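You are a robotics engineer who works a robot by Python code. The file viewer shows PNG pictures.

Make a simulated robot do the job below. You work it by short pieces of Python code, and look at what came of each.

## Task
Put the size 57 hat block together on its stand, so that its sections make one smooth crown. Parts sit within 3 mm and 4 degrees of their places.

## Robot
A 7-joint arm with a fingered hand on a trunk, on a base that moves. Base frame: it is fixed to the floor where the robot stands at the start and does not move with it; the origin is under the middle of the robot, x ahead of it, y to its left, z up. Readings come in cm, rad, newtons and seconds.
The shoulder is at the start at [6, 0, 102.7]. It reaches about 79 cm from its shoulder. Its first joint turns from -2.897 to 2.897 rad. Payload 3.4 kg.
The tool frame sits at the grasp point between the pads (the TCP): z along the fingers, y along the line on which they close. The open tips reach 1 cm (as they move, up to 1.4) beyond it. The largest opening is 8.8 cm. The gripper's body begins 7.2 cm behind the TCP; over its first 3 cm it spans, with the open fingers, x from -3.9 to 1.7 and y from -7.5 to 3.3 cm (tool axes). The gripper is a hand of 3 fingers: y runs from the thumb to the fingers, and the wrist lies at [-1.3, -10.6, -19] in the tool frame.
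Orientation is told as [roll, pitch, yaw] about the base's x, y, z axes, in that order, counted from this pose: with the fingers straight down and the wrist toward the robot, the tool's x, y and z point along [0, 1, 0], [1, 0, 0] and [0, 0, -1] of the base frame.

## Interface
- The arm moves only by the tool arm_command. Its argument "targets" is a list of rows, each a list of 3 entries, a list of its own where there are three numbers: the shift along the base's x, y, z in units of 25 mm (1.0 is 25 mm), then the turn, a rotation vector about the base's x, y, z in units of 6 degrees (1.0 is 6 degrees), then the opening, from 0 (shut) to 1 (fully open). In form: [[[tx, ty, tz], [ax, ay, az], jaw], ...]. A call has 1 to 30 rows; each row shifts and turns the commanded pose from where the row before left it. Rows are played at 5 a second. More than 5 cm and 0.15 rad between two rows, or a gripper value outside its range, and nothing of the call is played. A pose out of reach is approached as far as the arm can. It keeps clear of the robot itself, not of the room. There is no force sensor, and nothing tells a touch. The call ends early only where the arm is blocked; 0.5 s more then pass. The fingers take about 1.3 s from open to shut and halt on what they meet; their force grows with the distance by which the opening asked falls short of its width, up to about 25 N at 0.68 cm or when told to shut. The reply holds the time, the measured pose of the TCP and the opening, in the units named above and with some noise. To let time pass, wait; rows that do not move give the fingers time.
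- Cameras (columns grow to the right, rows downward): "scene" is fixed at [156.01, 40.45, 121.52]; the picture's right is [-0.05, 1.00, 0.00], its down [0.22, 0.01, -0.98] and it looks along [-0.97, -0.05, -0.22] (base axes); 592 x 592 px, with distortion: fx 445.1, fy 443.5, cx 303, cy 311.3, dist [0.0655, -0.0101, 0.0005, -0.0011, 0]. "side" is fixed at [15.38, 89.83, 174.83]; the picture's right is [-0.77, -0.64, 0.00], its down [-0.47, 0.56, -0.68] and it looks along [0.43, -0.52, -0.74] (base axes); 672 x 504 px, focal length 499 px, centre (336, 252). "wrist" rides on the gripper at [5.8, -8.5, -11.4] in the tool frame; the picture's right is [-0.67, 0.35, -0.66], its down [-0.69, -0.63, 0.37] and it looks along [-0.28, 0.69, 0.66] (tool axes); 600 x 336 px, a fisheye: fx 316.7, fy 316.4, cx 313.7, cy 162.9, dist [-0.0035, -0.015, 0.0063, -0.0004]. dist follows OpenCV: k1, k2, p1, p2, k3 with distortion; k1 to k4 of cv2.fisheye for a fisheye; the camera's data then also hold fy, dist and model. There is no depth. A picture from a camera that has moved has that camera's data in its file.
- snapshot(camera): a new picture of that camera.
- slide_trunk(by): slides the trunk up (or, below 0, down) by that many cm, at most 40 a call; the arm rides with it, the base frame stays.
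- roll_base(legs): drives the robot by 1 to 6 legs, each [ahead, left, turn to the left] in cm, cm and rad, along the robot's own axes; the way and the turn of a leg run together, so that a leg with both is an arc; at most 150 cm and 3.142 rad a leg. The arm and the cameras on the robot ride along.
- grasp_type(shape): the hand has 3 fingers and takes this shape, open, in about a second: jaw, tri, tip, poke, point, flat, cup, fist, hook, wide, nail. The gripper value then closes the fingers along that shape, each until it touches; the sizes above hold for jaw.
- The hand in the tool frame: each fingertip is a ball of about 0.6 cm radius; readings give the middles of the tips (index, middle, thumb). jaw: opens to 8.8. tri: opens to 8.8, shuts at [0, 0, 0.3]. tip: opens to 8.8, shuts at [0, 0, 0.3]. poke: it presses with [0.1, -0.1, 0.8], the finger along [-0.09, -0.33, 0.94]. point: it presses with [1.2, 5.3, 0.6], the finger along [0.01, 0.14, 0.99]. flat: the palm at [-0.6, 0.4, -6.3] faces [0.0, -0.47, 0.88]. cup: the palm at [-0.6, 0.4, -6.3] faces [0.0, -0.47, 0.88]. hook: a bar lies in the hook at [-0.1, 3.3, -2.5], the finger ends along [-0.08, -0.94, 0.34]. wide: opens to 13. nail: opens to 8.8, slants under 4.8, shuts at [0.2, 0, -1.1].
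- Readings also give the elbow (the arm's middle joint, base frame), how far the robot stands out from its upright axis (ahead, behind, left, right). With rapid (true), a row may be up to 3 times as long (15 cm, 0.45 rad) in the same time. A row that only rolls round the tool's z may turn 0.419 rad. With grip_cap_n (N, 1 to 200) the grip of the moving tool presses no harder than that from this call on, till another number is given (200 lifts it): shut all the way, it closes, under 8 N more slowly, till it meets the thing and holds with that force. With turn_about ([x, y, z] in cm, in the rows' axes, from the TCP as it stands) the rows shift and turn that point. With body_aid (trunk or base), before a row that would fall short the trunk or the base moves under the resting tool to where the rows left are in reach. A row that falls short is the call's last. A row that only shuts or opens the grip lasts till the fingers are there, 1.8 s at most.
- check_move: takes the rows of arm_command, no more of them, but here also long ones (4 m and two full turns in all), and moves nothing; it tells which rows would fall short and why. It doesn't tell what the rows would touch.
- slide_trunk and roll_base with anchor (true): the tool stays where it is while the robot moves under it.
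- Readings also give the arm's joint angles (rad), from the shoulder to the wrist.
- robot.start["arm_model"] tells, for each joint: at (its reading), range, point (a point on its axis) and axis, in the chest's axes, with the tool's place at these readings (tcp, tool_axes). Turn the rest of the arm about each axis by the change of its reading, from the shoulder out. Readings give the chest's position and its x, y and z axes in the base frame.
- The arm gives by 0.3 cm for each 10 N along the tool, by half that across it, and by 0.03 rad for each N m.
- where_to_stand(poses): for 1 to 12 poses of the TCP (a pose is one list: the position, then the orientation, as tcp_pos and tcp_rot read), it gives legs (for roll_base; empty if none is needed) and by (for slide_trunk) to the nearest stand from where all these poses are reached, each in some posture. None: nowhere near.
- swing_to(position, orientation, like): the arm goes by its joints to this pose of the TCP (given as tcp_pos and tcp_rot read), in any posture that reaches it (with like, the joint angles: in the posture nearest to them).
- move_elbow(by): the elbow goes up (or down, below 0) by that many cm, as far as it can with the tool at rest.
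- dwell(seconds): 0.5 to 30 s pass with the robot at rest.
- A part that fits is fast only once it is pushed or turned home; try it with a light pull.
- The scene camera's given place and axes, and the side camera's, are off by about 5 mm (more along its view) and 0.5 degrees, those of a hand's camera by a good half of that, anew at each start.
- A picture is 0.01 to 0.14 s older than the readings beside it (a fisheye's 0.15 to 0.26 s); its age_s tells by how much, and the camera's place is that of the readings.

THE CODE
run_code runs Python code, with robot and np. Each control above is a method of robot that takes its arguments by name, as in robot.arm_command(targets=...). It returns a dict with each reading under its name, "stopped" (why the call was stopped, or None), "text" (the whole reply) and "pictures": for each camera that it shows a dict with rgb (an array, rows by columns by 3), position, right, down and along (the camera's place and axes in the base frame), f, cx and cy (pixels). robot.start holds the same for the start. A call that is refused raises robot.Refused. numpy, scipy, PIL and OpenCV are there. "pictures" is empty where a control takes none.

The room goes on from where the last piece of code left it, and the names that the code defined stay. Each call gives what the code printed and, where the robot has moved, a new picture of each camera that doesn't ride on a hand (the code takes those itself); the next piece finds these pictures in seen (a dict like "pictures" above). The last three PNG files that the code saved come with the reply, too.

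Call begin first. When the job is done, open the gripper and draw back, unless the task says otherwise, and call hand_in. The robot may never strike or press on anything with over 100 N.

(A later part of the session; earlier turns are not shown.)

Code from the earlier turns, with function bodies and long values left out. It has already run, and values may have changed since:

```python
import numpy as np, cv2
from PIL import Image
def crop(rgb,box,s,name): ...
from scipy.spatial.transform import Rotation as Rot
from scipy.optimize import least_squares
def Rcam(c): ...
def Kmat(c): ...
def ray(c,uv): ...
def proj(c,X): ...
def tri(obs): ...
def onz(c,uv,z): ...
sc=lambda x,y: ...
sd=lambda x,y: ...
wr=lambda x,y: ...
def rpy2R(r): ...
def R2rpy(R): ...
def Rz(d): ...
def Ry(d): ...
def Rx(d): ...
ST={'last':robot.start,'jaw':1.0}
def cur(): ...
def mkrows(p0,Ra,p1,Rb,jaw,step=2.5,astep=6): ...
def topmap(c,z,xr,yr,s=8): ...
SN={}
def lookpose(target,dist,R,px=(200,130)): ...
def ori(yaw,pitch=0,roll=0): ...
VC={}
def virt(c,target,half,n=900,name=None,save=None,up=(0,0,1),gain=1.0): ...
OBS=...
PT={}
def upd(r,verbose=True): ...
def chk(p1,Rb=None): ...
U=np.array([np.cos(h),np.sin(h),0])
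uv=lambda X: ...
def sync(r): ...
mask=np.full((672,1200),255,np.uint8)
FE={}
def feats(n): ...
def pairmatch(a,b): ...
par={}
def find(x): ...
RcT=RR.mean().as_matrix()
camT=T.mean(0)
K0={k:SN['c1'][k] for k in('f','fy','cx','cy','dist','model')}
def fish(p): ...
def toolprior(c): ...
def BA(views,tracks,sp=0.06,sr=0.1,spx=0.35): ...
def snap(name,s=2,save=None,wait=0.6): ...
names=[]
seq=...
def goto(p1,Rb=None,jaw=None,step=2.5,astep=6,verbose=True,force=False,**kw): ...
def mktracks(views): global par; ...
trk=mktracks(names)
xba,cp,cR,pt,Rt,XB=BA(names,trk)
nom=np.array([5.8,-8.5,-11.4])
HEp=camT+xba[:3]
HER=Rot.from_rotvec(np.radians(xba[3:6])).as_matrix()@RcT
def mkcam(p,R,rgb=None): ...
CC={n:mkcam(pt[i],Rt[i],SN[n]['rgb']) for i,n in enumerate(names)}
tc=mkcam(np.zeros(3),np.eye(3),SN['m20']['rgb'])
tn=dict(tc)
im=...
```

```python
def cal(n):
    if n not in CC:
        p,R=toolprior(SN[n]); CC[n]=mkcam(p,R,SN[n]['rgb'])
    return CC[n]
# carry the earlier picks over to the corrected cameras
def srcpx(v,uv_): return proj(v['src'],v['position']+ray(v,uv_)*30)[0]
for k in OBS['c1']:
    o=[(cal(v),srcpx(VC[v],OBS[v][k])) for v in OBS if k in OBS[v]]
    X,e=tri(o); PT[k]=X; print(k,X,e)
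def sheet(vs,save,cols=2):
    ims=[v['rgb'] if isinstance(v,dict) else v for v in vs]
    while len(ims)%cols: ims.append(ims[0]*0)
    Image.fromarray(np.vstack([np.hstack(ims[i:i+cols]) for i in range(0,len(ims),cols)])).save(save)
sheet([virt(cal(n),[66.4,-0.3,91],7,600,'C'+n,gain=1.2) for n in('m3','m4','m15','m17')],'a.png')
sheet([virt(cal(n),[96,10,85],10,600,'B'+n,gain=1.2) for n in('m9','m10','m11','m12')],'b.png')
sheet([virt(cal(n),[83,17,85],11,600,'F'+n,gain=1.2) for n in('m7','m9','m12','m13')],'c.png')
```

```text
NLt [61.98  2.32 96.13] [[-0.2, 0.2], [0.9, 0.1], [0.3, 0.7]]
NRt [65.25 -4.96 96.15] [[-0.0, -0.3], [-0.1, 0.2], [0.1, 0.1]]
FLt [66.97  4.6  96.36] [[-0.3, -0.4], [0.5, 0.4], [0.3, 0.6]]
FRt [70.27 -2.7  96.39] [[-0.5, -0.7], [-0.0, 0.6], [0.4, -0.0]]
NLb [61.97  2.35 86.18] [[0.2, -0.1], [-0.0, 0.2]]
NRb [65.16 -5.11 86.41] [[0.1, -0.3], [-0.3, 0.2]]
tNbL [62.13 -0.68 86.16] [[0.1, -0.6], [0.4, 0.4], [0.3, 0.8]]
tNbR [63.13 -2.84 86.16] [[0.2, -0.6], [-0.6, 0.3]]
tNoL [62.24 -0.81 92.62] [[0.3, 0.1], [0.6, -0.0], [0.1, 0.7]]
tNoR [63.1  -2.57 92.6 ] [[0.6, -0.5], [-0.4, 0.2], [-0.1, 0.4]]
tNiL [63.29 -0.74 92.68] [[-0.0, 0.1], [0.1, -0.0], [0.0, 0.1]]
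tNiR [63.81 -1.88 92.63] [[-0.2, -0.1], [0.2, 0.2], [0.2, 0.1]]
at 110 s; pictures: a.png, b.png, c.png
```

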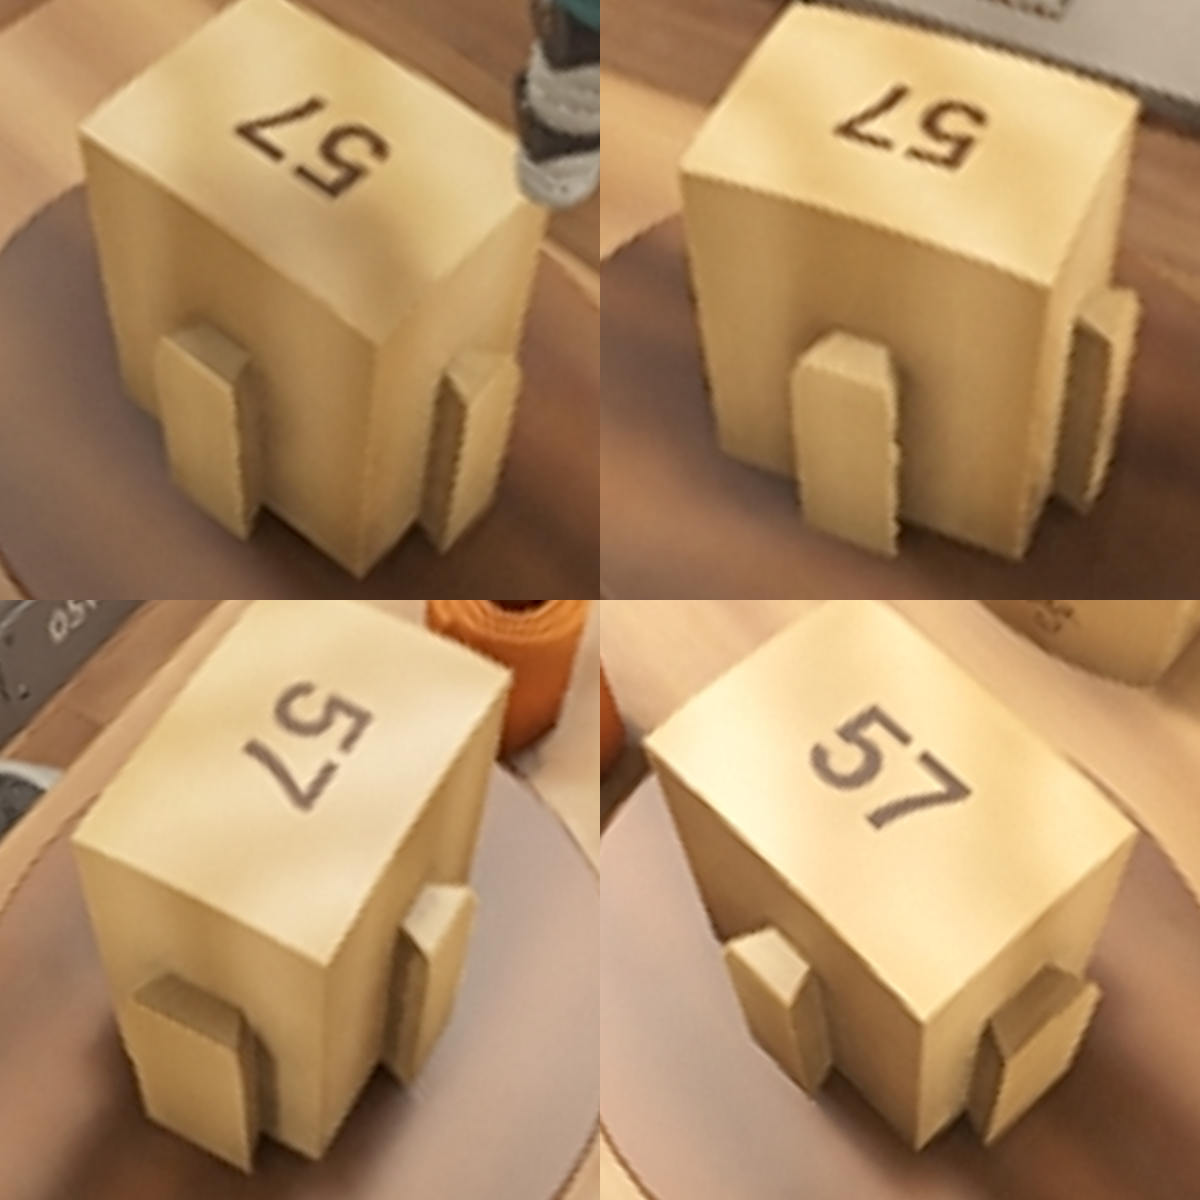

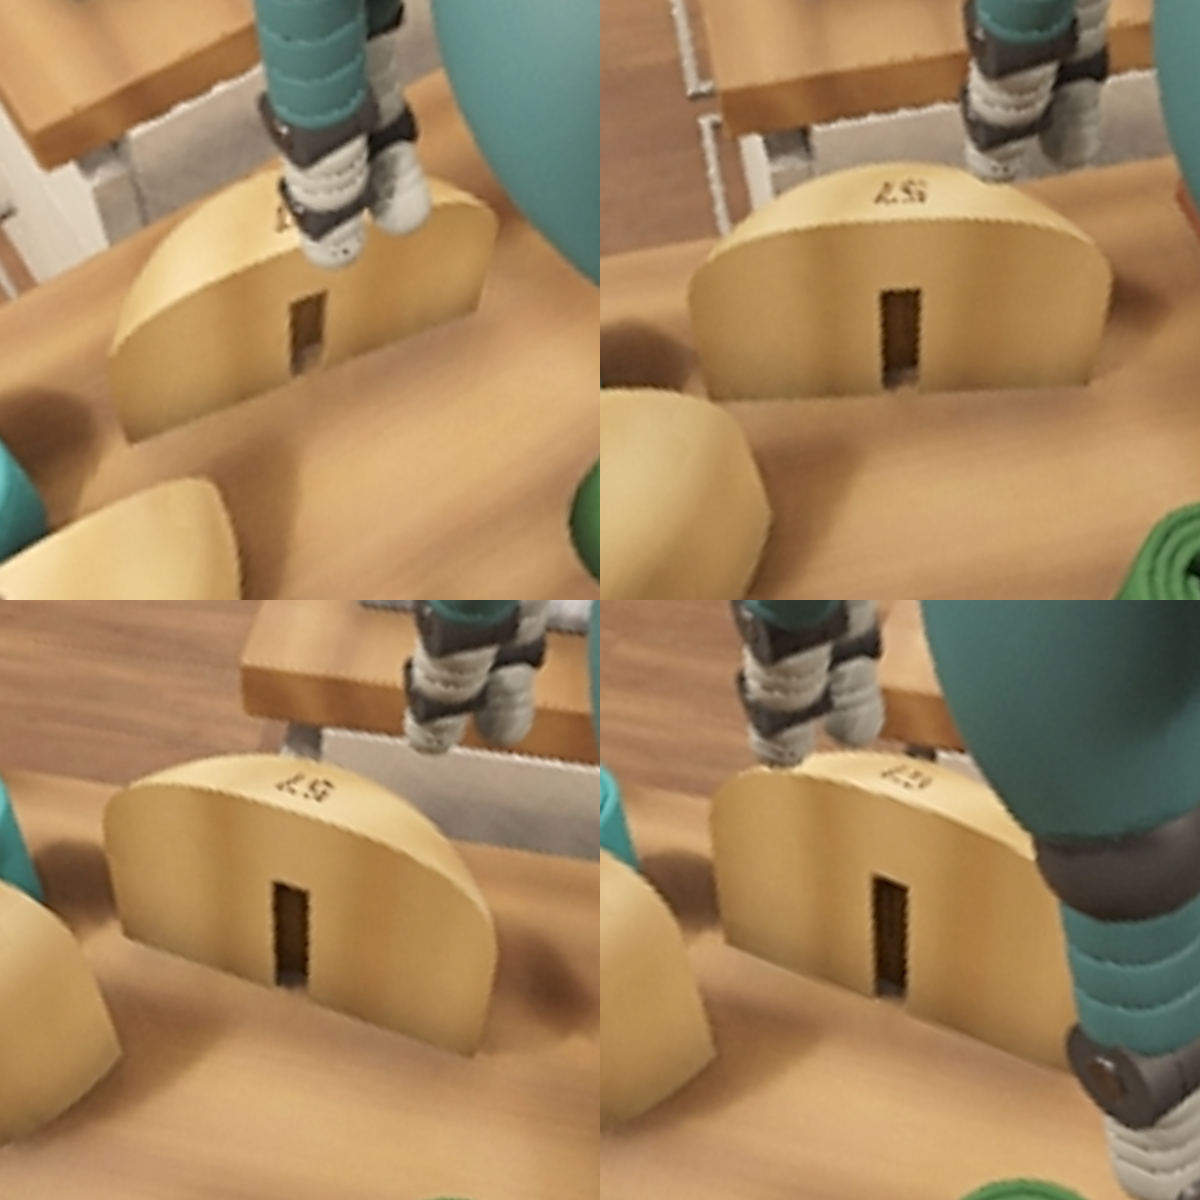

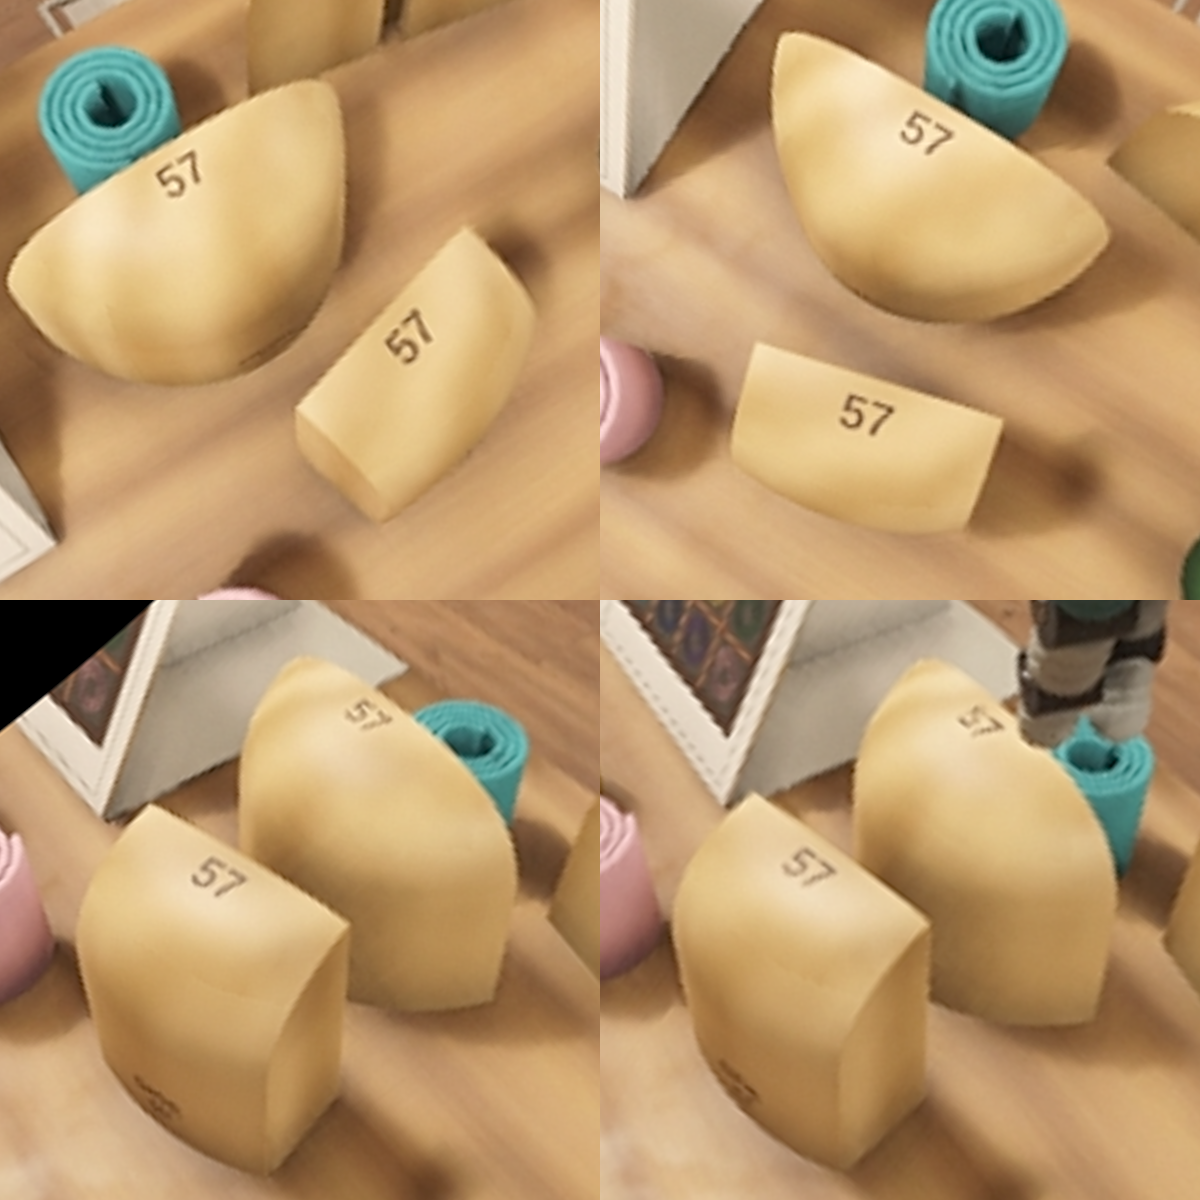

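```python
O2={'Cm3':dict(FRt=(78,130),FLt=(378,343),FLb=(361,579),tFbL=(250,541),tFbR=(171,468),tFoR=(160,338),tFoL=(231,381),tFiR=(206,323),tFiL=(249,354),tLbF=(442,555),tLbN=(495,495),tLoF=(468,402),tLoN=(518,362),tLiF=(447,371),tLiN=(475,347)),
'Cm4':dict(FRt=(80,168),FLt=(451,287),NLt=(541,101),FRb=(121,451),FLb=(421,561),tFbR=(205,522),tFbL=(297,555),tFoR=(201,361),tFoL=(287,382),tFiR=(236,329),tFiL=(287,343),tLbF=(487,515),tLoF=(511,339),tLoN=(537,291),tLiF=(477,315),tLiN=(500,290)),
'Cm15':dict(NRt=(72,238),FRt=(328,365),FLt=(513,77),FRb=(320,559),tRbN=(148,512),tRbF=(250,574),tRoN=(133,401),tRoF=(238,448),tRiN=(168,368),tRiF=(242,406),tFbR=(411,491),tFoR=(428,351),tFoL=(474,287),tFiR=(404,327),tFiL=(431,285)),
'Cm17':dict(NLt=(45,140),NRt=(324,420),FRt=(538,228),NRb=(318,552),tRbN=(386,546),tRoN=(408,450),tRoF=(498,386),tRiN=(389,418),tRiF=(452,363))}
OBS['c2'].update(tRbN=(553,802),tRbF=(653,720),tRoN=(575,643),tRoF=(673,568),tRiN=(555,605),tRiF=(625,548))
OBS['c3'].update(FLb=(329,677),tLbF=(384,743),tLbN=(470,772),tLoF=(381,591),tLoN=(461,612),tLiF=(421,561),tLiN=(461,570))
keys=sorted(set(k for d in list(O2.values())+list(OBS.values()) for k in d))
for k in keys:
    o=[(cal(v),srcpx(VC[v],OBS[v][k])) for v in OBS if k in OBS[v]]+[(VC[v]['src'],srcpx(VC[v],O2[v][k])) for v in O2 if k in O2[v]]
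    X,e=tri(o); PT[k]=X; PT[k+'e']=np.abs(e).max()
cen=np.mean([PT[k] for k in('NLt','NRt','FLt','FRt')],0); cen[2]=86.17
d=PT['NLt']+PT['FLt']-PT['NRt']-PT['FRt']; ang=np.degrees(np.arctan2(d[1],d[0]))-90
print(cen,ang)
for k in keys: print(k,(Rz(-ang)@(PT[k]-cen)).round(2),PT[k+'e'])
def T3(d): return tri([(VC[v]['src'],srcpx(VC[v],u)) for v,u in d.items()])
BK=dict(L=T3({'Bm9':(129,445),'Bm10':(107,402),'Bm11':(125,336),'Bm12':(126,342)}),R=T3({'Bm9':(478,309),'Bm10':(489,383),'Bm11':(474,457)}),
 sL=T3({'Bm9':(289,303),'Bm10':(280,290),'Bm11':(273,281),'Bm12':(271,273)}),sR=T3({'Bm9':(328,289),'Bm10':(321,289),'Bm11':(309,290),'Bm12':(309,288)}))
for k,v in BK.items(): print(k,v)
SD=dict(tL=T3({'Fm7':(297,409),'Fm9':(156,343),'Fm12':(151,203),'Fm13':(155,193)}),tR=T3({'Fm7':(467,225),'Fm9':(403,420),'Fm12':(350,324),'Fm13':(332,322)}),oR=T3({'Fm12':(271,574),'Fm13':(246,572)}),oL=T3({'Fm7':(381,522),'Fm12':(103,455)}))
for k,v in SD.items(): print(k,v)
print(T3({'Fm12':(494,401),'Fm13':(497,422),'Bm11':(122,453),'Bm12':(114,453)}))
```

```text
[66.1475 -0.15   86.17  ] 24.053828935959856
FLb [ 2.81  4.   -0.1 ] 0.3
FLt [ 2.8   3.98 10.09] 1.4
FRb [ 2.86 -4.02  0.11] 0.1
FRt [ 2.79 -3.99 10.18] 1.0
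NLb [-2.8   3.99  0.01] 0.2
NLt [-2.8   3.99 10.02] 1.2
NRb [-2.89 -4.12  0.21] 0.5
NRt [-2.79 -3.97 10.05] 0.9
tFbL [ 3.72  1.19 -0.33] 0.4
tFbR [ 3.91 -1.31  0.2 ] 1.5
tFiL [2.92 0.61 6.66] 1.2
tFiR [ 2.9 -0.6  6.6] 0.8
tFoL [3.8  0.94 6.76] 0.9
tFoR [ 3.79 -0.98  6.6 ] 1.3
tLbF [ 1.02  5.1  -0.05] 0.2
tLbN [-1.03  5.16  0.14] 0.1
tLiF [0.39 4.05 6.48] 0.6
tLiN [-0.39  4.2   6.66] 1.0
tLoF [0.82 4.95 6.61] 0.8
tLoN [-0.7   5.03  6.62] 0.9
tNbL [-3.88  1.15 -0.01] 0.8
tNbR [-3.85 -1.23 -0.01] 0.6
tNiL [-2.85  0.63  6.51] 0.1
tNiR [-2.84 -0.63  6.46] 0.2
tNoL [-3.84  0.99  6.45] 0.7
tNoR [-3.77 -0.97  6.43] 0.6
tRbF [ 1.53 -5.14  0.03] 0.2
tRbN [-1.49 -5.13  0.13] 0.6
tRiF [ 0.9  -4.05  6.6 ] 0.8
tRiN [-0.94 -4.04  6.53] 0.9
tRoF [ 1.28 -4.97  6.59] 1.8
tRoN [-1.16 -4.88  6.47] 1.3
L (array([94.05, 16.8 , 80.02]), [[-0.1, -0.3], [0.5, 0.4], [-0.1, -0.3], [-0.3, -0.0]])
R (array([96.37,  3.03, 80.33]), [[-0.1, -0.1], [0.2, 0.2], [-0.0, -0.1]])
sL (array([95.19, 10.53, 86.63]), [[-0.0, 0.1], [-0.1, 0.1], [0.2, -0.5], [-0.1, 0.3]])
sR (array([95.39,  9.25, 86.66]), [[-0.1, -0.2], [0.1, 0.0], [-0.3, 0.7], [0.4, -0.4]])
tL (array([78.3 , 18.19, 90.16]), [[0.5, -0.6], [0.2, -0.6], [-0.6, 0.2], [-0.2, -0.6]])
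tR (array([82.79, 11.62, 90.13]), [[0.1, -0.5], [0.4, -0.1], [-0.1, -0.0], [-0.6, -0.5]])
oR (array([79.54,  9.65, 79.26]), [[-0.3, 0.2], [0.3, -0.0]])
oL (array([74.77, 15.67, 80.37]), [[-0.0, 0.2], [0.2, 0.1]])
(array([90.42, 14.14, 79.1 ]), [[-0.2, -0.4], [-0.1, -0.7], [0.7, -0.0], [-0.2, 0.9]])
at 110 s; pictures: none, as the robot has not moved
```

```python
def rect(c,o,ex,ey,xr,yr,s=40,grid=True,gain=1.2):
    xs=np.arange(xr[0],xr[1],1/s); ys=np.arange(yr[1],yr[0],-1/s)
    X,Y=np.meshgrid(xs,ys)
    Pw=np.array(o)+np.outer(X.ravel(),ex)+np.outer(Y.ravel(),ey)
    u=proj(c,Pw).astype(np.float32)
    im=cv2.remap(c['rgb'],u[:,0].reshape(X.shape),u[:,1].reshape(X.shape),cv2.INTER_CUBIC)
    im=(255*(im/255.)**(1/gain)).astype(np.uint8)
    if grid:
        for x in range(int(np.ceil(xr[0])),int(xr[1])+1):
            for y in range(int(np.ceil(yr[0])),int(yr[1])+1):
                cv2.circle(im,(int(round((x-xr[0])*s)),int(round((yr[1]-y)*s))),2 if (x%5==0 or y%5==0) else 1,(255,0,0) if (x==0 or y==0) else (0,0,255),-1)
    return im
def dirv(a): return np.array([np.cos(np.radians(a)),np.sin(np.radians(a)),0])
Z=np.array([0,0,1.])
oB=np.array([95.27,9.9,80.1]); aB=189.6
sheet([rect(cal(n),oB,dirv(aB+90),Z,(-8,8),(-1,12),36) for n in('m10','m11','m12','g1')],'a.png')
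oA=np.array([80.55,14.9,80.1]); aA=34.3
ims=[rect(cal(n),oA+dirv(aA-90)*4,dirv(aA),Z,(-7,2),(-1,12),36) for n in('m12','m13','m11')]+[rect(cal(n),oA-dirv(aA-90)*4,dirv(aA),Z,(-7,2),(-1,12),36) for n in('m7','m6','m5')]
sheet(ims,'b.png',3)
sheet([rect(cal(n),[86,19,80.1],[0,-1,0],[1,0,0],(-12,12),(-12,12),25) for n in('m9','g2','m13','m4')],'c.png')
```

```text
at 110 s; pictures: a.png, b.png, c.png
```

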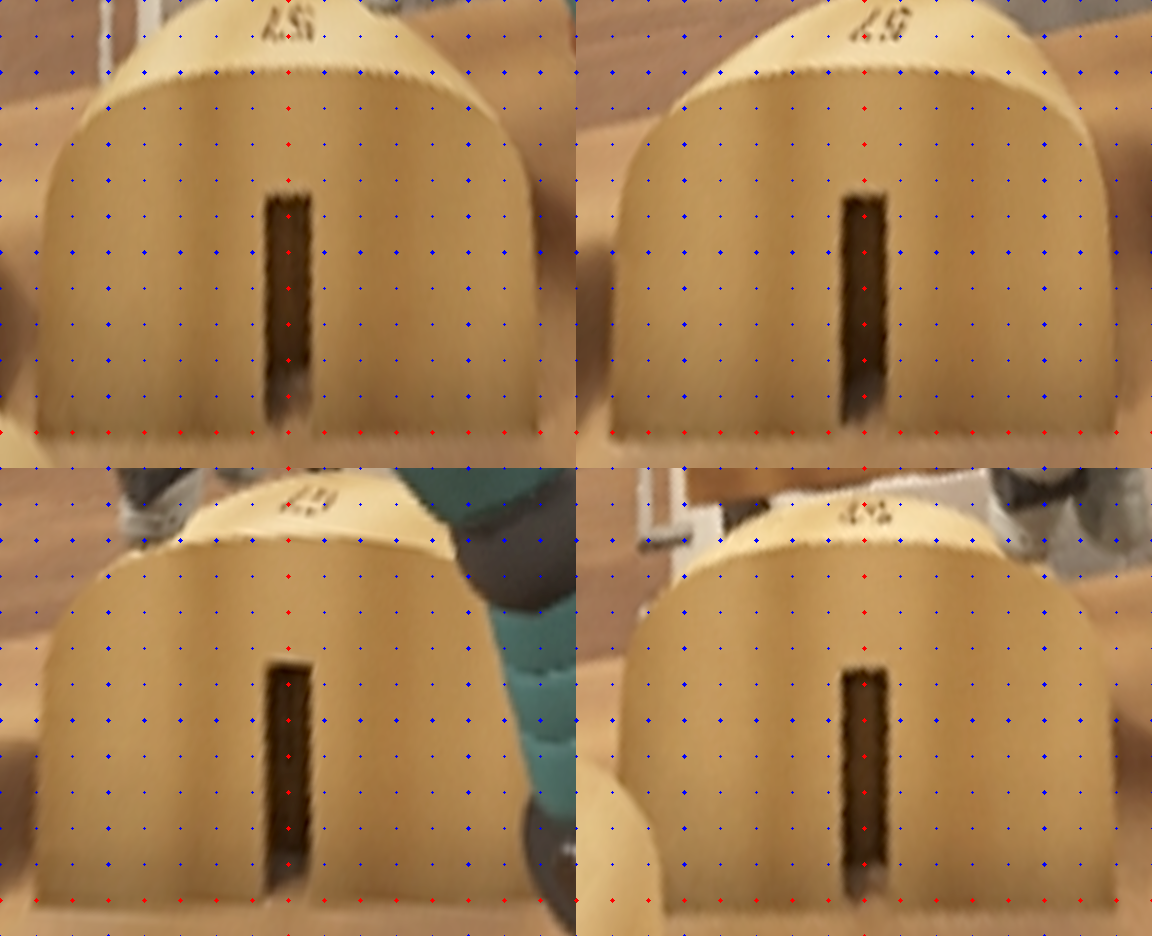

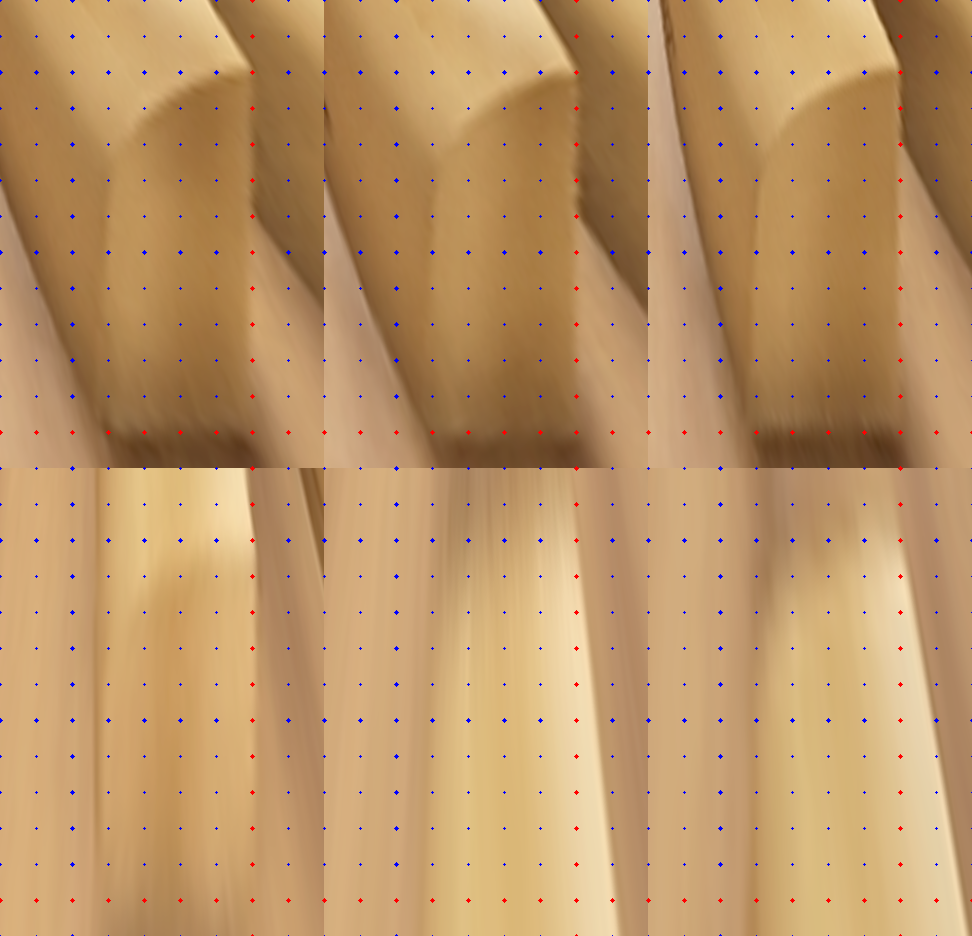

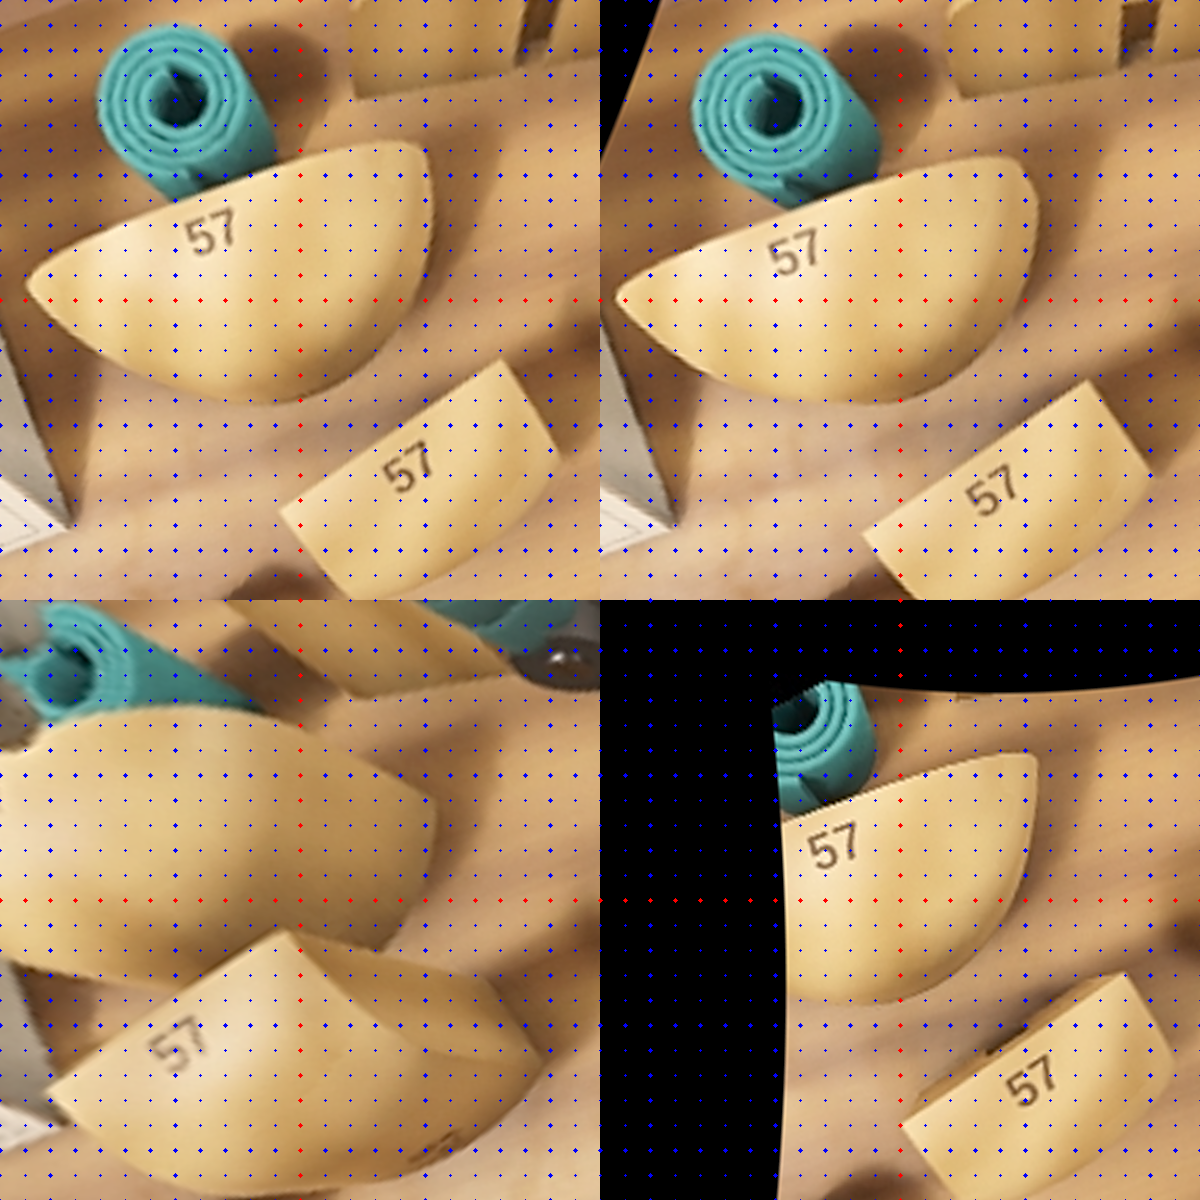

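```python
from scipy.interpolate import PchipInterpolator
from scipy.spatial import ConvexHull
from scipy.ndimage import map_coordinates, gaussian_filter
ZT=80.0
SH=dict(a=10.2,b=7.67,zs=np.array([0,4.1,6.1,7.3,8.2,9.2,10.0,10.25,10.45]),ss=np.array([0.995,0.982,0.964,0.94,0.887,0.76,0.55,0.39,0.0]))
def prof(n=60):
    t=np.r_[0,np.cumsum(np.hypot(np.diff(SH['zs']),9*np.diff(SH['ss'])))]; tt=np.linspace(0,t[-1],n)
    return PchipInterpolator(t,SH['zs'])(tt),PchipInterpolator(t,SH['ss'])(tt)
def seg(p,q,st=0.35,trim=0.15):
    p=np.array(p,float);q=np.array(q,float); L=np.linalg.norm(q-p); n=max(2,int(L/st)+1)
    return p+np.outer(np.linspace(trim/L,1-trim/L,n),q-p)
def resamp(Pl,st=0.35):
    t=np.r_[0,np.cumsum(np.linalg.norm(np.diff(Pl,axis=0),axis=1))]; tt=np.linspace(0.15,t[-1]-0.15,int(t[-1]/st)+1)
    return np.c_[[np.interp(tt,t,Pl[:,i]) for i in range(3)]].T
def model(kind):
    a,b=SH['a'],SH['b']; z,s=prof(400); zf=lambda sv:np.interp(sv,s[::-1],z[::-1]); sf=lambda zv:np.interp(zv,z,s)
    lines=[]; z6,s6=prof(50)
    if kind in('back','front'):
        sw=0.65 if kind=='back' else 1.15
        k=s>4/a; y=b*np.sqrt(s[k]**2-(4/a)**2); o=np.c_[0*y,y,z[k]]; o=np.r_[o,[[0,0,zf(4/a)]],(o*[1,-1,1])[::-1]]
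        lines+=[resamp(o),seg([0,y[0],0],[0,sw,0]),seg([0,-y[0],0],[0,-sw,0])]
        ph=np.linspace(-1,1,61); cloud=[np.c_[4-a*sv*np.cos(ph*np.arccos(4/a/sv)),b*sv*np.sin(ph*np.arccos(4/a/sv)),0*ph+zv] for zv,sv in zip(z6,s6) if sv>4/a]
        lines.append(resamp(cloud[0])); cloud=np.vstack(cloud+[resamp(o,0.2)])
        inside=lambda p,m=0.06:(p[...,0]<-m)&(p[...,2]>m)&(np.hypot((4-p[...,0])/a,p[...,1]/b)<sf(p[...,2]+m)-m/9)
    elif kind=='side':
        sw=0.85; s0=np.hypot(4/a,2.8/b); k=s>s0; x=2.8-b*np.sqrt(s[k]**2-(4/a)**2); o=np.r_[np.c_[x,0*x+4,z[k]],[[0,4,zf(s0)]]]
        y=np.linspace(-4,4,33); top=np.c_[0*y,y,zf(np.hypot(y/a,2.8/b))]; bot=np.c_[2.8-b*np.sqrt(s[0]**2-(y/a)**2),y,0*y]
        lines+=[resamp(o),resamp(o*[1,-1,1]),resamp(top),resamp(bot)]
        for g in(1,-1): lines+=[seg([0,4*g,0],[0,4*g,zf(s0)]),seg([0,4*g,0],[0,sw*g,0]),seg([0,4*g,0],[x[0],4*g,0])]
        cl=[]
        for zv,sv in zip(z6,s6):
            q=sv**2-(y/a)**2; k2=q>(2.8/b)**2
            if k2.any(): cl.append(np.c_[2.8-b*np.sqrt(q[k2]),y[k2],0*y[k2]+zv])
        cloud=np.vstack(cl+lines)
        inside=lambda p,m=0.06:(p[...,0]<-m)&(p[...,2]>m)&(abs(p[...,1])<4-m)&(np.hypot((2.8-p[...,0])/b,p[...,1]/a)<sf(p[...,2]+m)-m/9)
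    if kind=='centre':
        zc=zf(np.hypot(4/a,2.8/b)); y=np.linspace(-3.85,3.85,22); x=np.linspace(-2.65,2.65,16)
        for g in(1,-1):
            lines+=[np.c_[0*y+2.8*g,y,zf(np.hypot(y/a,2.8/b))],np.c_[x,0*x+4*g,zf(np.hypot(4/a,x/b))]]
            for g2 in(1,-1): lines.append(seg([2.8*g,4*g2,0],[2.8*g,4*g2,zc]))
        for an,d0,hw in((0,2.8,1.2),(180,2.8,1.2),(90,4,1.02),(270,4,1.5)):
            Q=Rz(an).T; o=d0+1.12
            lines+=[seg([o,hw,0],[o,hw,5.6])@Q,seg([o,-hw,0],[o,-hw,5.6])@Q,seg([o,-hw,0],[o,hw,0])@Q,seg([o-.13,-hw+.25,6.55],[o-.13,hw-.25,6.55])@Q]
        cloud=None
        def inside(p,m=0.06):
            r=(abs(p[...,0])<2.8-m)&(abs(p[...,1])<4-m)&(p[...,2]>0)&(np.hypot(p[...,0]/b,p[...,1]/a)<sf(p[...,2]+m)-m/9)
            for an,d0,hw in((0,2.8,1.2),(180,2.8,1.2),(90,4,1.02),(270,4,1.5)):
                q=p@Rz(an); r|=(q[...,0]>0)&(q[...,0]<d0+1.0)&(abs(q[...,1])<hw-0.4*(d0+1.12-q[...,0])-m)&(q[...,2]>0)&(q[...,2]<6.4)
            return r
    else:
        lines+=[seg([0,sw,0.8],[0,sw,6.62]),seg([0,-sw,0.8],[0,-sw,6.62]),seg([0,-sw,6.62],[0,sw,6.62])]
    return dict(kind=kind,lines=lines,cloud=cloud,inside=inside)
MD={k:model(k) for k in('back','front','side','centre')}
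OB={'C':['centre',np.array([66.15,-0.15,86.17]),Rz(24.05)],'B':['back',np.array([95.27,9.9,ZT]),Rz(189.6)],'F':['front',np.array([87.75,20.6,ZT]),Rz(20)],'A':['side',np.array([80.55,14.9,ZT]),Rz(34.3)]}
def samples(c,key,OBd=None):
    OBd=OBd or OB
    kind,p,R=OBd[key]; M=MD[kind]; X=[];Tn=[]
    for l in M['lines']:
        X.append(l); Tn.append(np.gradient(l,axis=0))
    X=np.vstack(X); Tn=np.vstack(Tn); cl=R.T@(c['position']-p)
    if M['cloud'] is not None:
        d=M['cloud']-cl; ax=d.mean(0); ax/=np.linalg.norm(ax); e1=np.cross(ax,[0.01,1,0.3]); e1/=np.linalg.norm(e1); e2=np.cross(ax,e1)
        hv=ConvexHull(np.c_[d@e1,d@e2]/(d@ax)[:,None]).vertices; H=M['cloud'][hv]; Th=np.roll(H,-1,0)-np.roll(H,1,0)
        k=(H[:,0]<-0.2)&(H[:,2]>0.2)&((abs(H[:,1])<3.9)|(kind!='side'))&(np.linalg.norm(Th,axis=1)<3)
        X=np.r_[X,H[k]]; Tn=np.r_[Tn,Th[k]]
    Tn=Tn/np.linalg.norm(Tn,axis=1)[:,None]
    Xw=X@R.T+p; d=c['position']-Xw; d/=np.linalg.norm(d,axis=1)[:,None]
    ts=np.r_[np.arange(0.1,3,0.15),np.arange(3,35,0.4)]; Q=Xw[:,None]+d[:,None]*ts[None,:,None]; vis=np.ones(len(X),bool)
    for k2,(kd,p2,R2) in OBd.items(): vis&=~MD[kd]['inside']((Q-p2)@R2).any(1)
    return X[vis],Tn[vis]
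def overlay(c,target,half,n=600,keys=None,gain=1.2,OBd=None,pts=None):
    OBd=OBd or OB
    v=virt(c,target,half,n,gain=gain); im=v['rgb'].copy()
    for k in keys or OBd:
        X,_=samples(c,k,OBd)
        if len(X)==0: continue
        u=proj(v,X@OBd[k][2].T+OBd[k][1])
        for a in u:
            if abs(a).max()<3000: cv2.circle(im,(int(round(a[0])),int(round(a[1]))),1,(255,0,0) if k=='C' else (0,0,255),-1)
    if pts is not None:
        for a in proj(v,pts): cv2.circle(im,(int(round(a[0])),int(round(a[1]))),3,(0,255,0),1)
    return im
sheet([overlay(cal(n),[86,16,85],14,600) for n in('m7','m9','m11','m13')],'a.png')
sheet([overlay(cal(n),[66,0,91],8,600,['C']) for n in('m4','m17')],'b.png')
```

```text
at 110 s; pictures: a.png, b.png
```

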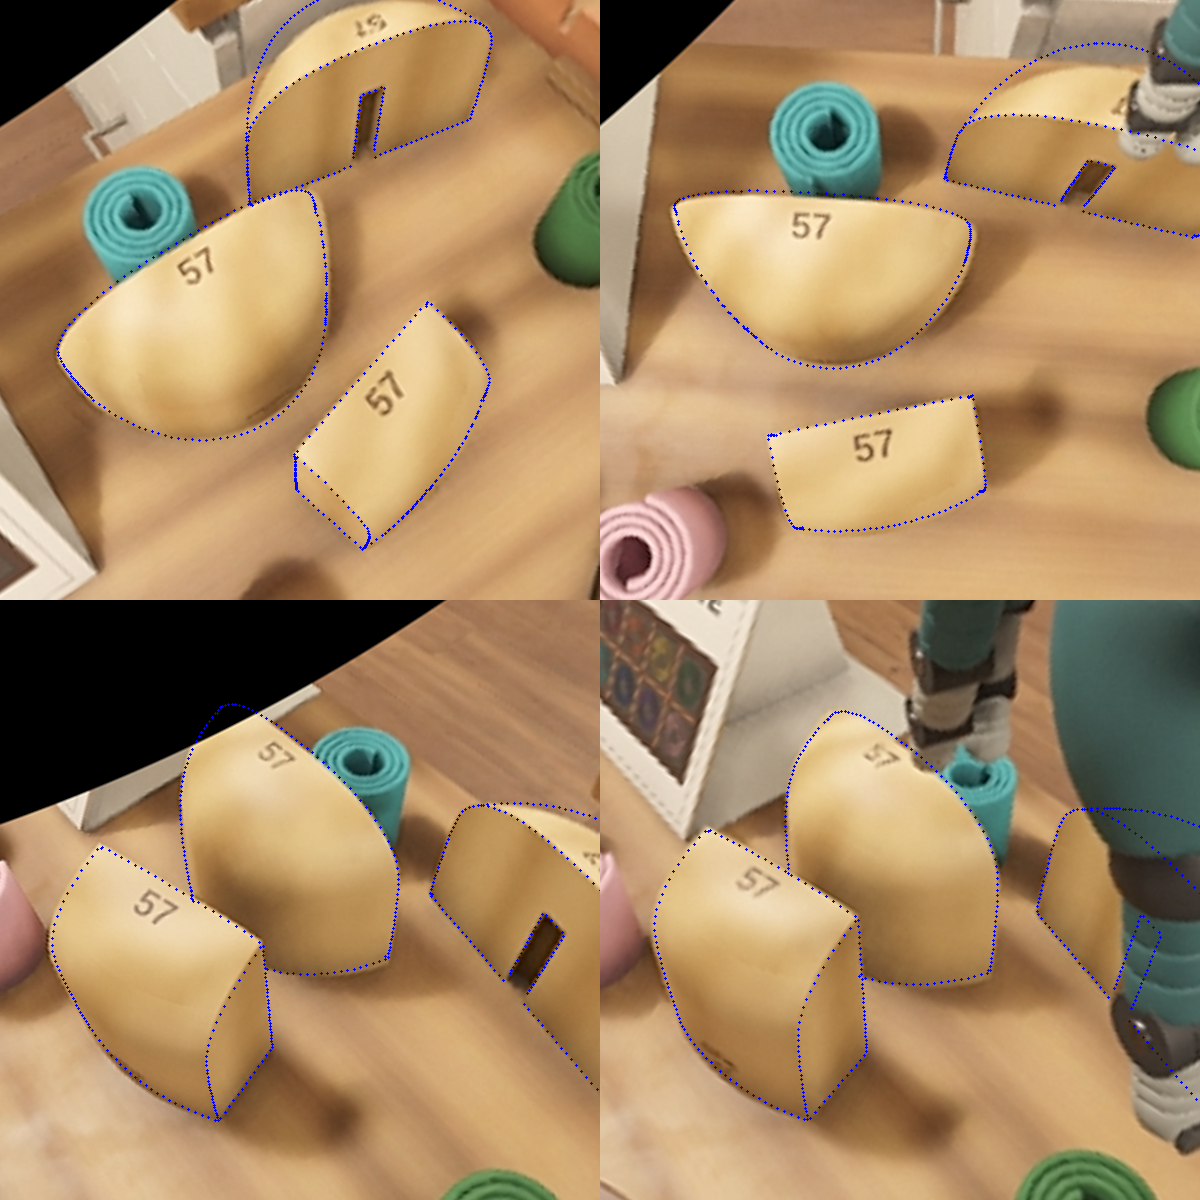

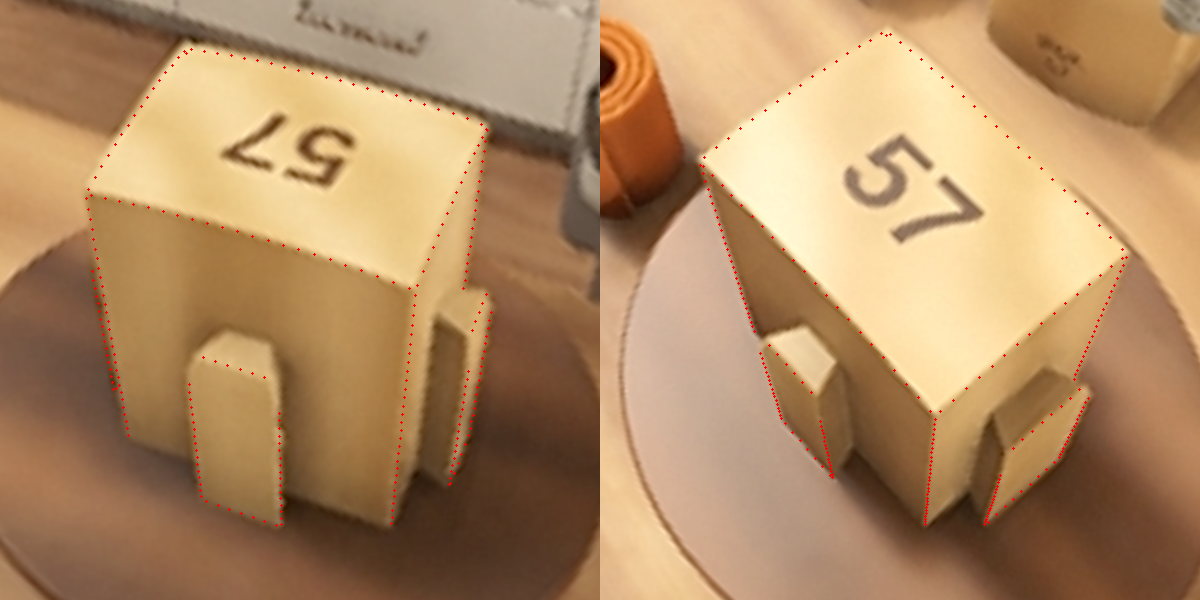

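```python
handmask=cv2.erode(cv2.resize(mask,(600,336),interpolation=cv2.INTER_NEAREST),np.ones((3,3),np.uint8))>0
def edgeobs(c,Xw,Tw,rng=2.0,msk=None,thr=2.5):
    if '_g' not in c: c['_g']=gaussian_filter(c['rgb'].astype(np.float32),(0.5,0.5,0))
    u=proj(c,Xw); t=proj(c,Xw+0.05*Tw)-u; tl=np.linalg.norm(t,axis=1); t/=np.maximum(tl,1e-9)[:,None]; nr=np.c_[-t[:,1],t[:,0]]
    H,W=c['rgb'].shape[:2]; ok=(u[:,0]>4)&(u[:,0]<W-5)&(u[:,1]>4)&(u[:,1]<H-5)
    if msk is not None: ok&=msk[np.clip(u[:,1].round().astype(int),0,H-1),np.clip(u[:,0].round().astype(int),0,W-1)]
    ss=np.arange(-rng-0.75,rng+0.76,0.25); pr=0
    for al in(-1.5,-0.75,0,0.75,1.5):
        q=u[:,None]+nr[:,None]*ss[None,:,None]+al*t[:,None]
        pr=pr+np.stack([map_coordinates(c['_g'][...,k],[q[...,1],q[...,0]],order=1,mode='nearest') for k in range(3)],-1)/5
    g=np.linalg.norm(pr[:,4:]-pr[:,:-4],axis=-1)/np.sqrt(3); sm=ss[2:-2]
    pk=(g[:,1:-1]>=g[:,:-2])&(g[:,1:-1]>g[:,2:]); sc_=np.where(pk,g[:,1:-1]*np.exp(-0.5*(sm[1:-1]/rng)**2),0); j=sc_.argmax(1)+1; i=np.arange(len(u))
    ok&=sc_.max(1)>thr
    den=g[i,j-1]-2*g[i,j]+g[i,j+1]; off=sm[j]+0.25*0.5*(g[i,j-1]-g[i,j+1])/np.where(abs(den)>1e-6,den,-1e-6)
    wt=np.clip(g[i,j]/12,0,1)*np.clip(tl/0.05/5,0.2,1)
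    return ok,u+nr*off[:,None],nr,wt
def fitpose(key,cams,dof=(0,1,2,5),rngs=(3,2,1.5,1.2),masks=None,OBd=None,prior=(1,1,1,5,5,5),verbose=True,sel=None):
    OBd=OBd or OB
    kind,p0,R0_=OBd[key]; x=np.zeros(6); dof=list(dof); pv=p0+R0_@[0,0,5]
    def pose(x):
        Q=Rot.from_rotvec(np.radians(x[3:])).as_matrix(); return pv+x[:3]+Q@(p0-pv),Q@R0_
    for rng in rngs:
        OBd[key]=[kind,*pose(x)]; p,R=pose(x); dat=[]
        for i,c in enumerate(cams):
            X,Tn=samples(c,key,OBd)
            if sel is not None: k=sel(X); X=X[k]; Tn=Tn[k]
            if len(X)==0: continue
            m=(masks[i] if masks else (handmask if c.get('model')=='fisheye' else None))
            ok,uo,nr,wt=edgeobs(c,X@R.T+p,Tn@R.T,rng,m)
            if ok.any(): dat.append((c,X[ok],uo[ok],nr[ok],wt[ok]))
        def res(y):
            xx=x.copy(); xx[dof]=y; p,R=pose(xx)
            return np.concatenate([((proj(c,X@R.T+p)-uo)*nr).sum(1)*wt/0.4 for c,X,uo,nr,wt in dat]+[xx/np.array(prior)])
        s=least_squares(res,x[dof],loss='soft_l1',diff_step=None); x[dof]=s.x
    OBd[key]=[kind,*pose(x)]; p,R=pose(x)
    if verbose: print(key,p.round(2),'rpy',Rot.from_matrix(R).as_euler('xyz',degrees=True).round(2),'n',[len(d[1]) for d in dat],'med px %.2f'%(0.4*np.median(abs(s.fun))),'sd',np.sqrt(np.diag(np.linalg.pinv(s.jac.T@s.jac))).round(2))
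    return np.mean(np.minimum(abs(s.fun),3))
camsC=[cal(n) for n in('m0','m1','m2','m3','m4','m14','m15','m16','m17','m18','m19')]
fitpose('C',camsC,dof=range(6)); fitpose('C',camsC,dof=range(6))
camsG=[cal(n) for n in('m6','m7','m8','m9','m10','m11','m12','m13')]
fitpose('A',camsG)
SH0=dict(SH)
for key,kind,al in(('B','back',(8.6,8.8,9.0,9.2,9.4)),('F','front',(9.8,10.0,10.2))):
    for a in al:
        for hw in(6.95,7.05,7.15):
            SH['a']=a; SH['b']=hw/np.sqrt(0.995**2-(4/a)**2); MD[kind]=model(kind); OBt={k:list(v) for k,v in OB.items()}
            print(key,a,hw,round(fitpose(key,camsG,OBd=OBt,rngs=(3,2),verbose=False),3),OBt[key][1].round(2))
SH.update(SH0)
```

```text
C [66.18 -0.16 86.28] rpy [-1.300e-01 -2.000e-02  2.386e+01] n [228, 204, 219, 212, 246, 246, 257, 222, 254, 228, 222] med px 0.17 sd [0.   0.   0.   0.03 0.02 0.03]
C [66.18 -0.16 86.28] rpy [-1.300e-01 -2.000e-02  2.386e+01] n [228, 204, 219, 212, 246, 246, 257, 223, 254, 228, 222] med px 0.17 sd [0.   0.   0.   0.03 0.02 0.03]
A [80.51 14.94 80.15] rpy [ 0.    0.   34.76] n [122, 151, 98, 106, 133, 150, 144, 140] med px 0.22 sd [0.   0.   0.01 0.06]
B 8.6 6.95 1.22 [95.19  9.9  80.28]
B 8.6 7.05 1.173 [95.24  9.91 80.18]
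B 8.6 7.15 1.307 [95.27  9.91 80.11]
B 8.8 6.95 0.857 [95.19  9.9  80.23]
B 8.8 7.05 0.854 [95.23  9.9  80.14]
B 8.8 7.15 1.089 [95.26  9.9  80.08]
B 9.0 6.95 0.841 [95.19  9.9  80.14]
B 9.0 7.05 0.854 [95.24  9.9  80.05]
B 9.0 7.15 1.088 [95.28  9.9  79.98]
B 9.2 6.95 1.036 [95.21  9.9  80.07]
B 9.2 7.05 1.05 [95.26  9.9  79.97]
B 9.2 7.15 1.276 [95.31  9.91 79.88]
B 9.4 6.95 0.927 [95.22  9.9  80.08]
B 9.4 7.05 0.998 [95.27  9.91 79.96]
B 9.4 7.15 1.245 [95.33  9.92 79.84]
F 9.8 6.95 1.402 [87.48 20.33 80.45]
F 9.8 7.05 1.043 [87.51 20.38 80.34]
F 9.8 7.15 0.64 [87.55 20.43 80.23]
F 10.0 6.95 1.403 [87.58 20.34 80.29]
F 10.0 7.05 1.212 [87.6  20.42 80.19]
F 10.0 7.15 0.84 [87.63 20.48 80.08]
F 10.2 6.95 1.363 [87.63 20.34 80.19]
F 10.2 7.05 1.29 [87.65 20.43 80.09]
F 10.2 7.15 1.187 [87.69 20.5  79.98]
at 110 s; pictures: none, as the robot has not moved
```

```python
def sidemodel(aL,aR,b):
    z,s=prof(400); zf=lambda sv:np.interp(sv,s[::-1],z[::-1]); sf=lambda zv:np.interp(zv,z,s); z6,s6=prof(50)
    af=lambda y:np.where(y>0,aL,aR); sw=0.85; lines=[]
    y=np.linspace(-4,4,33); a=af(y)
    lines+=[resamp(np.c_[0*y,y,zf(np.hypot(y/a,2.8/b))]),resamp(np.c_[2.8-b*np.sqrt(s[0]**2-(y/a)**2),y,0*y])]
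    for g,aa in((1,aL),(-1,aR)):
        s0=np.hypot(4/aa,2.8/b); k=s>s0; x=2.8-b*np.sqrt(s[k]**2-(4/aa)**2); o=np.r_[np.c_[x,0*x+4*g,z[k]],[[0,4*g,zf(s0)]]]
        lines+=[resamp(o),seg([0,4*g,0],[0,4*g,zf(s0)]),seg([0,4*g,0],[0,sw*g,0]),seg([0,4*g,0],[x[0],4*g,0])]
    cl=[]
    for zv,sv in zip(z6,s6):
        q=sv**2-(y/a)**2; k2=q>(2.8/b)**2
        if k2.any(): cl.append(np.c_[2.8-b*np.sqrt(q[k2]),y[k2],0*y[k2]+zv])
    cloud=np.vstack(cl+lines)
    inside=lambda p,m=0.06:(p[...,0]<-m)&(p[...,2]>m)&(abs(p[...,1])<4-m)&(np.hypot((2.8-p[...,0])/b,p[...,1]/af(p[...,1]))<sf(p[...,2]+m)-m/9)
    lines+=[seg([0,sw,0.8],[0,sw,6.62]),seg([0,-sw,0.8],[0,-sw,6.62]),seg([0,-sw,6.62],[0,sw,6.62])]
    return dict(kind='side',lines=lines,cloud=cloud,inside=inside)
# profile re-derived for a=8.9, b=7.9 from the BACK outline
yy=np.array([7.0,6.9,6.75,6.55,6.1,5,3,0]); SH['ss']=np.r_[np.hypot(yy/7.9,4/8.9),0]; SH['zs']=np.array([0,4.0,6.0,7.2,8.1,9.1,9.9,10.15,10.4]); SH['b']=7.9
print(SH['ss'])
SH['a']=8.9; MD['back']=model('back'); SH['a']=9.3; MD['centre']=model('centre')
for a in(9.4,9.6,9.8,10):
    SH['a']=a; MD['front']=model('front'); OBt={k:list(v) for k,v in OB.items()}
    print('F',a,round(fitpose('F',camsG,OBd=OBt,rngs=(3,2,1.5),verbose=False),3),OBt['F'][1].round(2))
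camsA=camsG+[cal(n) for n in('m2','m3','m4','m5','m20','m1')]
for aL,aR in((8.9,9.7),(9.7,8.9),(9.3,9.3),(8.9,8.9),(9.7,9.7)):
    for b in(7.75,7.9):
        MD['side']=sidemodel(aL,aR,b); OBt={k:list(v) for k,v in OB.items()}
        print(aL,aR,b,round(fitpose('A',camsA,OBd=OBt,rngs=(2,1.5),verbose=False),3),OBt['A'][1].round(2),Rot.from_matrix(OBt['A'][2]).as_euler('xyz',degrees=True).round(2))
```

```text
[0.99354179 0.98226942 0.96542528 0.9430931  0.89342781 0.77625481
 0.58838963 0.4494382  0.        ]
F 9.4 1.082 [87.43 20.38 80.51]
F 9.6 0.926 [87.46 20.39 80.42]
F 9.8 0.612 [87.55 20.43 80.23]
F 10 0.723 [87.65 20.49 80.05]
8.9 9.7 7.75 1.013 [80.48 14.94 80.22] [ 0.    0.   35.21]
8.9 9.7 7.9 0.792 [80.51 14.96 80.15] [ 0.    0.   35.11]
9.7 8.9 7.75 0.83 [80.49 14.91 80.25] [ 0.    0.   34.69]
9.7 8.9 7.9 0.55 [80.54 14.93 80.15] [ 0.    0.   34.48]
9.3 9.3 7.75 0.904 [80.48 14.92 80.24] [ 0.  0. 35.]
9.3 9.3 7.9 0.643 [80.53 14.95 80.15] [ 0.    0.   34.79]
8.9 8.9 7.75 0.986 [80.47 14.91 80.3 ] [ 0.  0. 35.]
8.9 8.9 7.9 0.678 [80.51 14.94 80.2 ] [ 0.    0.   34.86]
9.7 9.7 7.75 0.848 [80.5  14.93 80.19] [ 0.    0.   34.95]
9.7 9.7 7.9 0.663 [80.54 14.95 80.11] [ 0.   0.  34.7]
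at 110 s; pictures: none, as the robot has not moved
```

```python
SH['a']=9.8; MD['front']=model('front'); MD['side']=sidemodel(9.7,8.9,7.9)
for k in 'FBA': fitpose(k,camsG)
fitpose('C',camsC)
Ac=OB['A'][1]+OB['A'][2]@[-2.2,0,5]
for nm,yaw,pitch,T,dist in(('a1',20,35,Ac,27),('a2',-50,36,Ac,27),('a3',-60,5,Ac,27),('a4',100,5,Ac,27)):
    R=ori(yaw,pitch); q=lookpose(T,dist,R,px=(200,130)); tips=q+np.array(ST['last']['fingertips'])@R.T
    print(nm,q.round(1),tips.round(1).tolist(),chk(q,R)[:100])
```

```text
F [87.55 20.43 80.24] rpy [ 0.    0.   20.19] n [159, 147, 167, 146, 142, 94, 108, 87] med px 0.16 sd [0.   0.   0.01 0.04]
B [95.21  9.9  80.15] rpy [   0.      0.   -169.94] n [159, 218, 163, 155, 200, 225, 105, 39] med px 0.22 sd [0.01 0.   0.01 0.05]
A [80.54 14.94 80.15] rpy [ 0.    0.   34.42] n [126, 155, 104, 109, 134, 161, 150, 151] med px 0.17 sd [0.   0.   0.01 0.05]
C [66.18 -0.16 86.34] rpy [-1.300e-01 -2.000e-02  2.386e+01] n [229, 203, 219, 215, 242, 248, 257, 224, 254, 228, 223] med px 0.16 sd [0.   0.   0.   0.03]
a1 [81.   7.2 98.1] [[84.5, 9.0, 95.1], [85.0, 7.7, 95.0], [77.1, 5.7, 100.9]] every row is in reach
a2 [73.5  9.1 98.1] [[76.4, 6.5, 95.0], [75.3, 5.6, 94.9], [70.9, 12.3, 101.0]] every row is in reach
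a3 [69.5 15.9 96.3] [[72.3, 11.9, 95.7], [71.2, 11.2, 95.6], [67.0, 20.2, 96.7]] every row is in reach
a4 [86.6  8.5 96.3] [[85.3, 13.2, 95.7], [86.7, 13.5, 95.6], [87.5, 3.5, 96.7]] every row is in reach
at 110 s; pictures: scene, side
```

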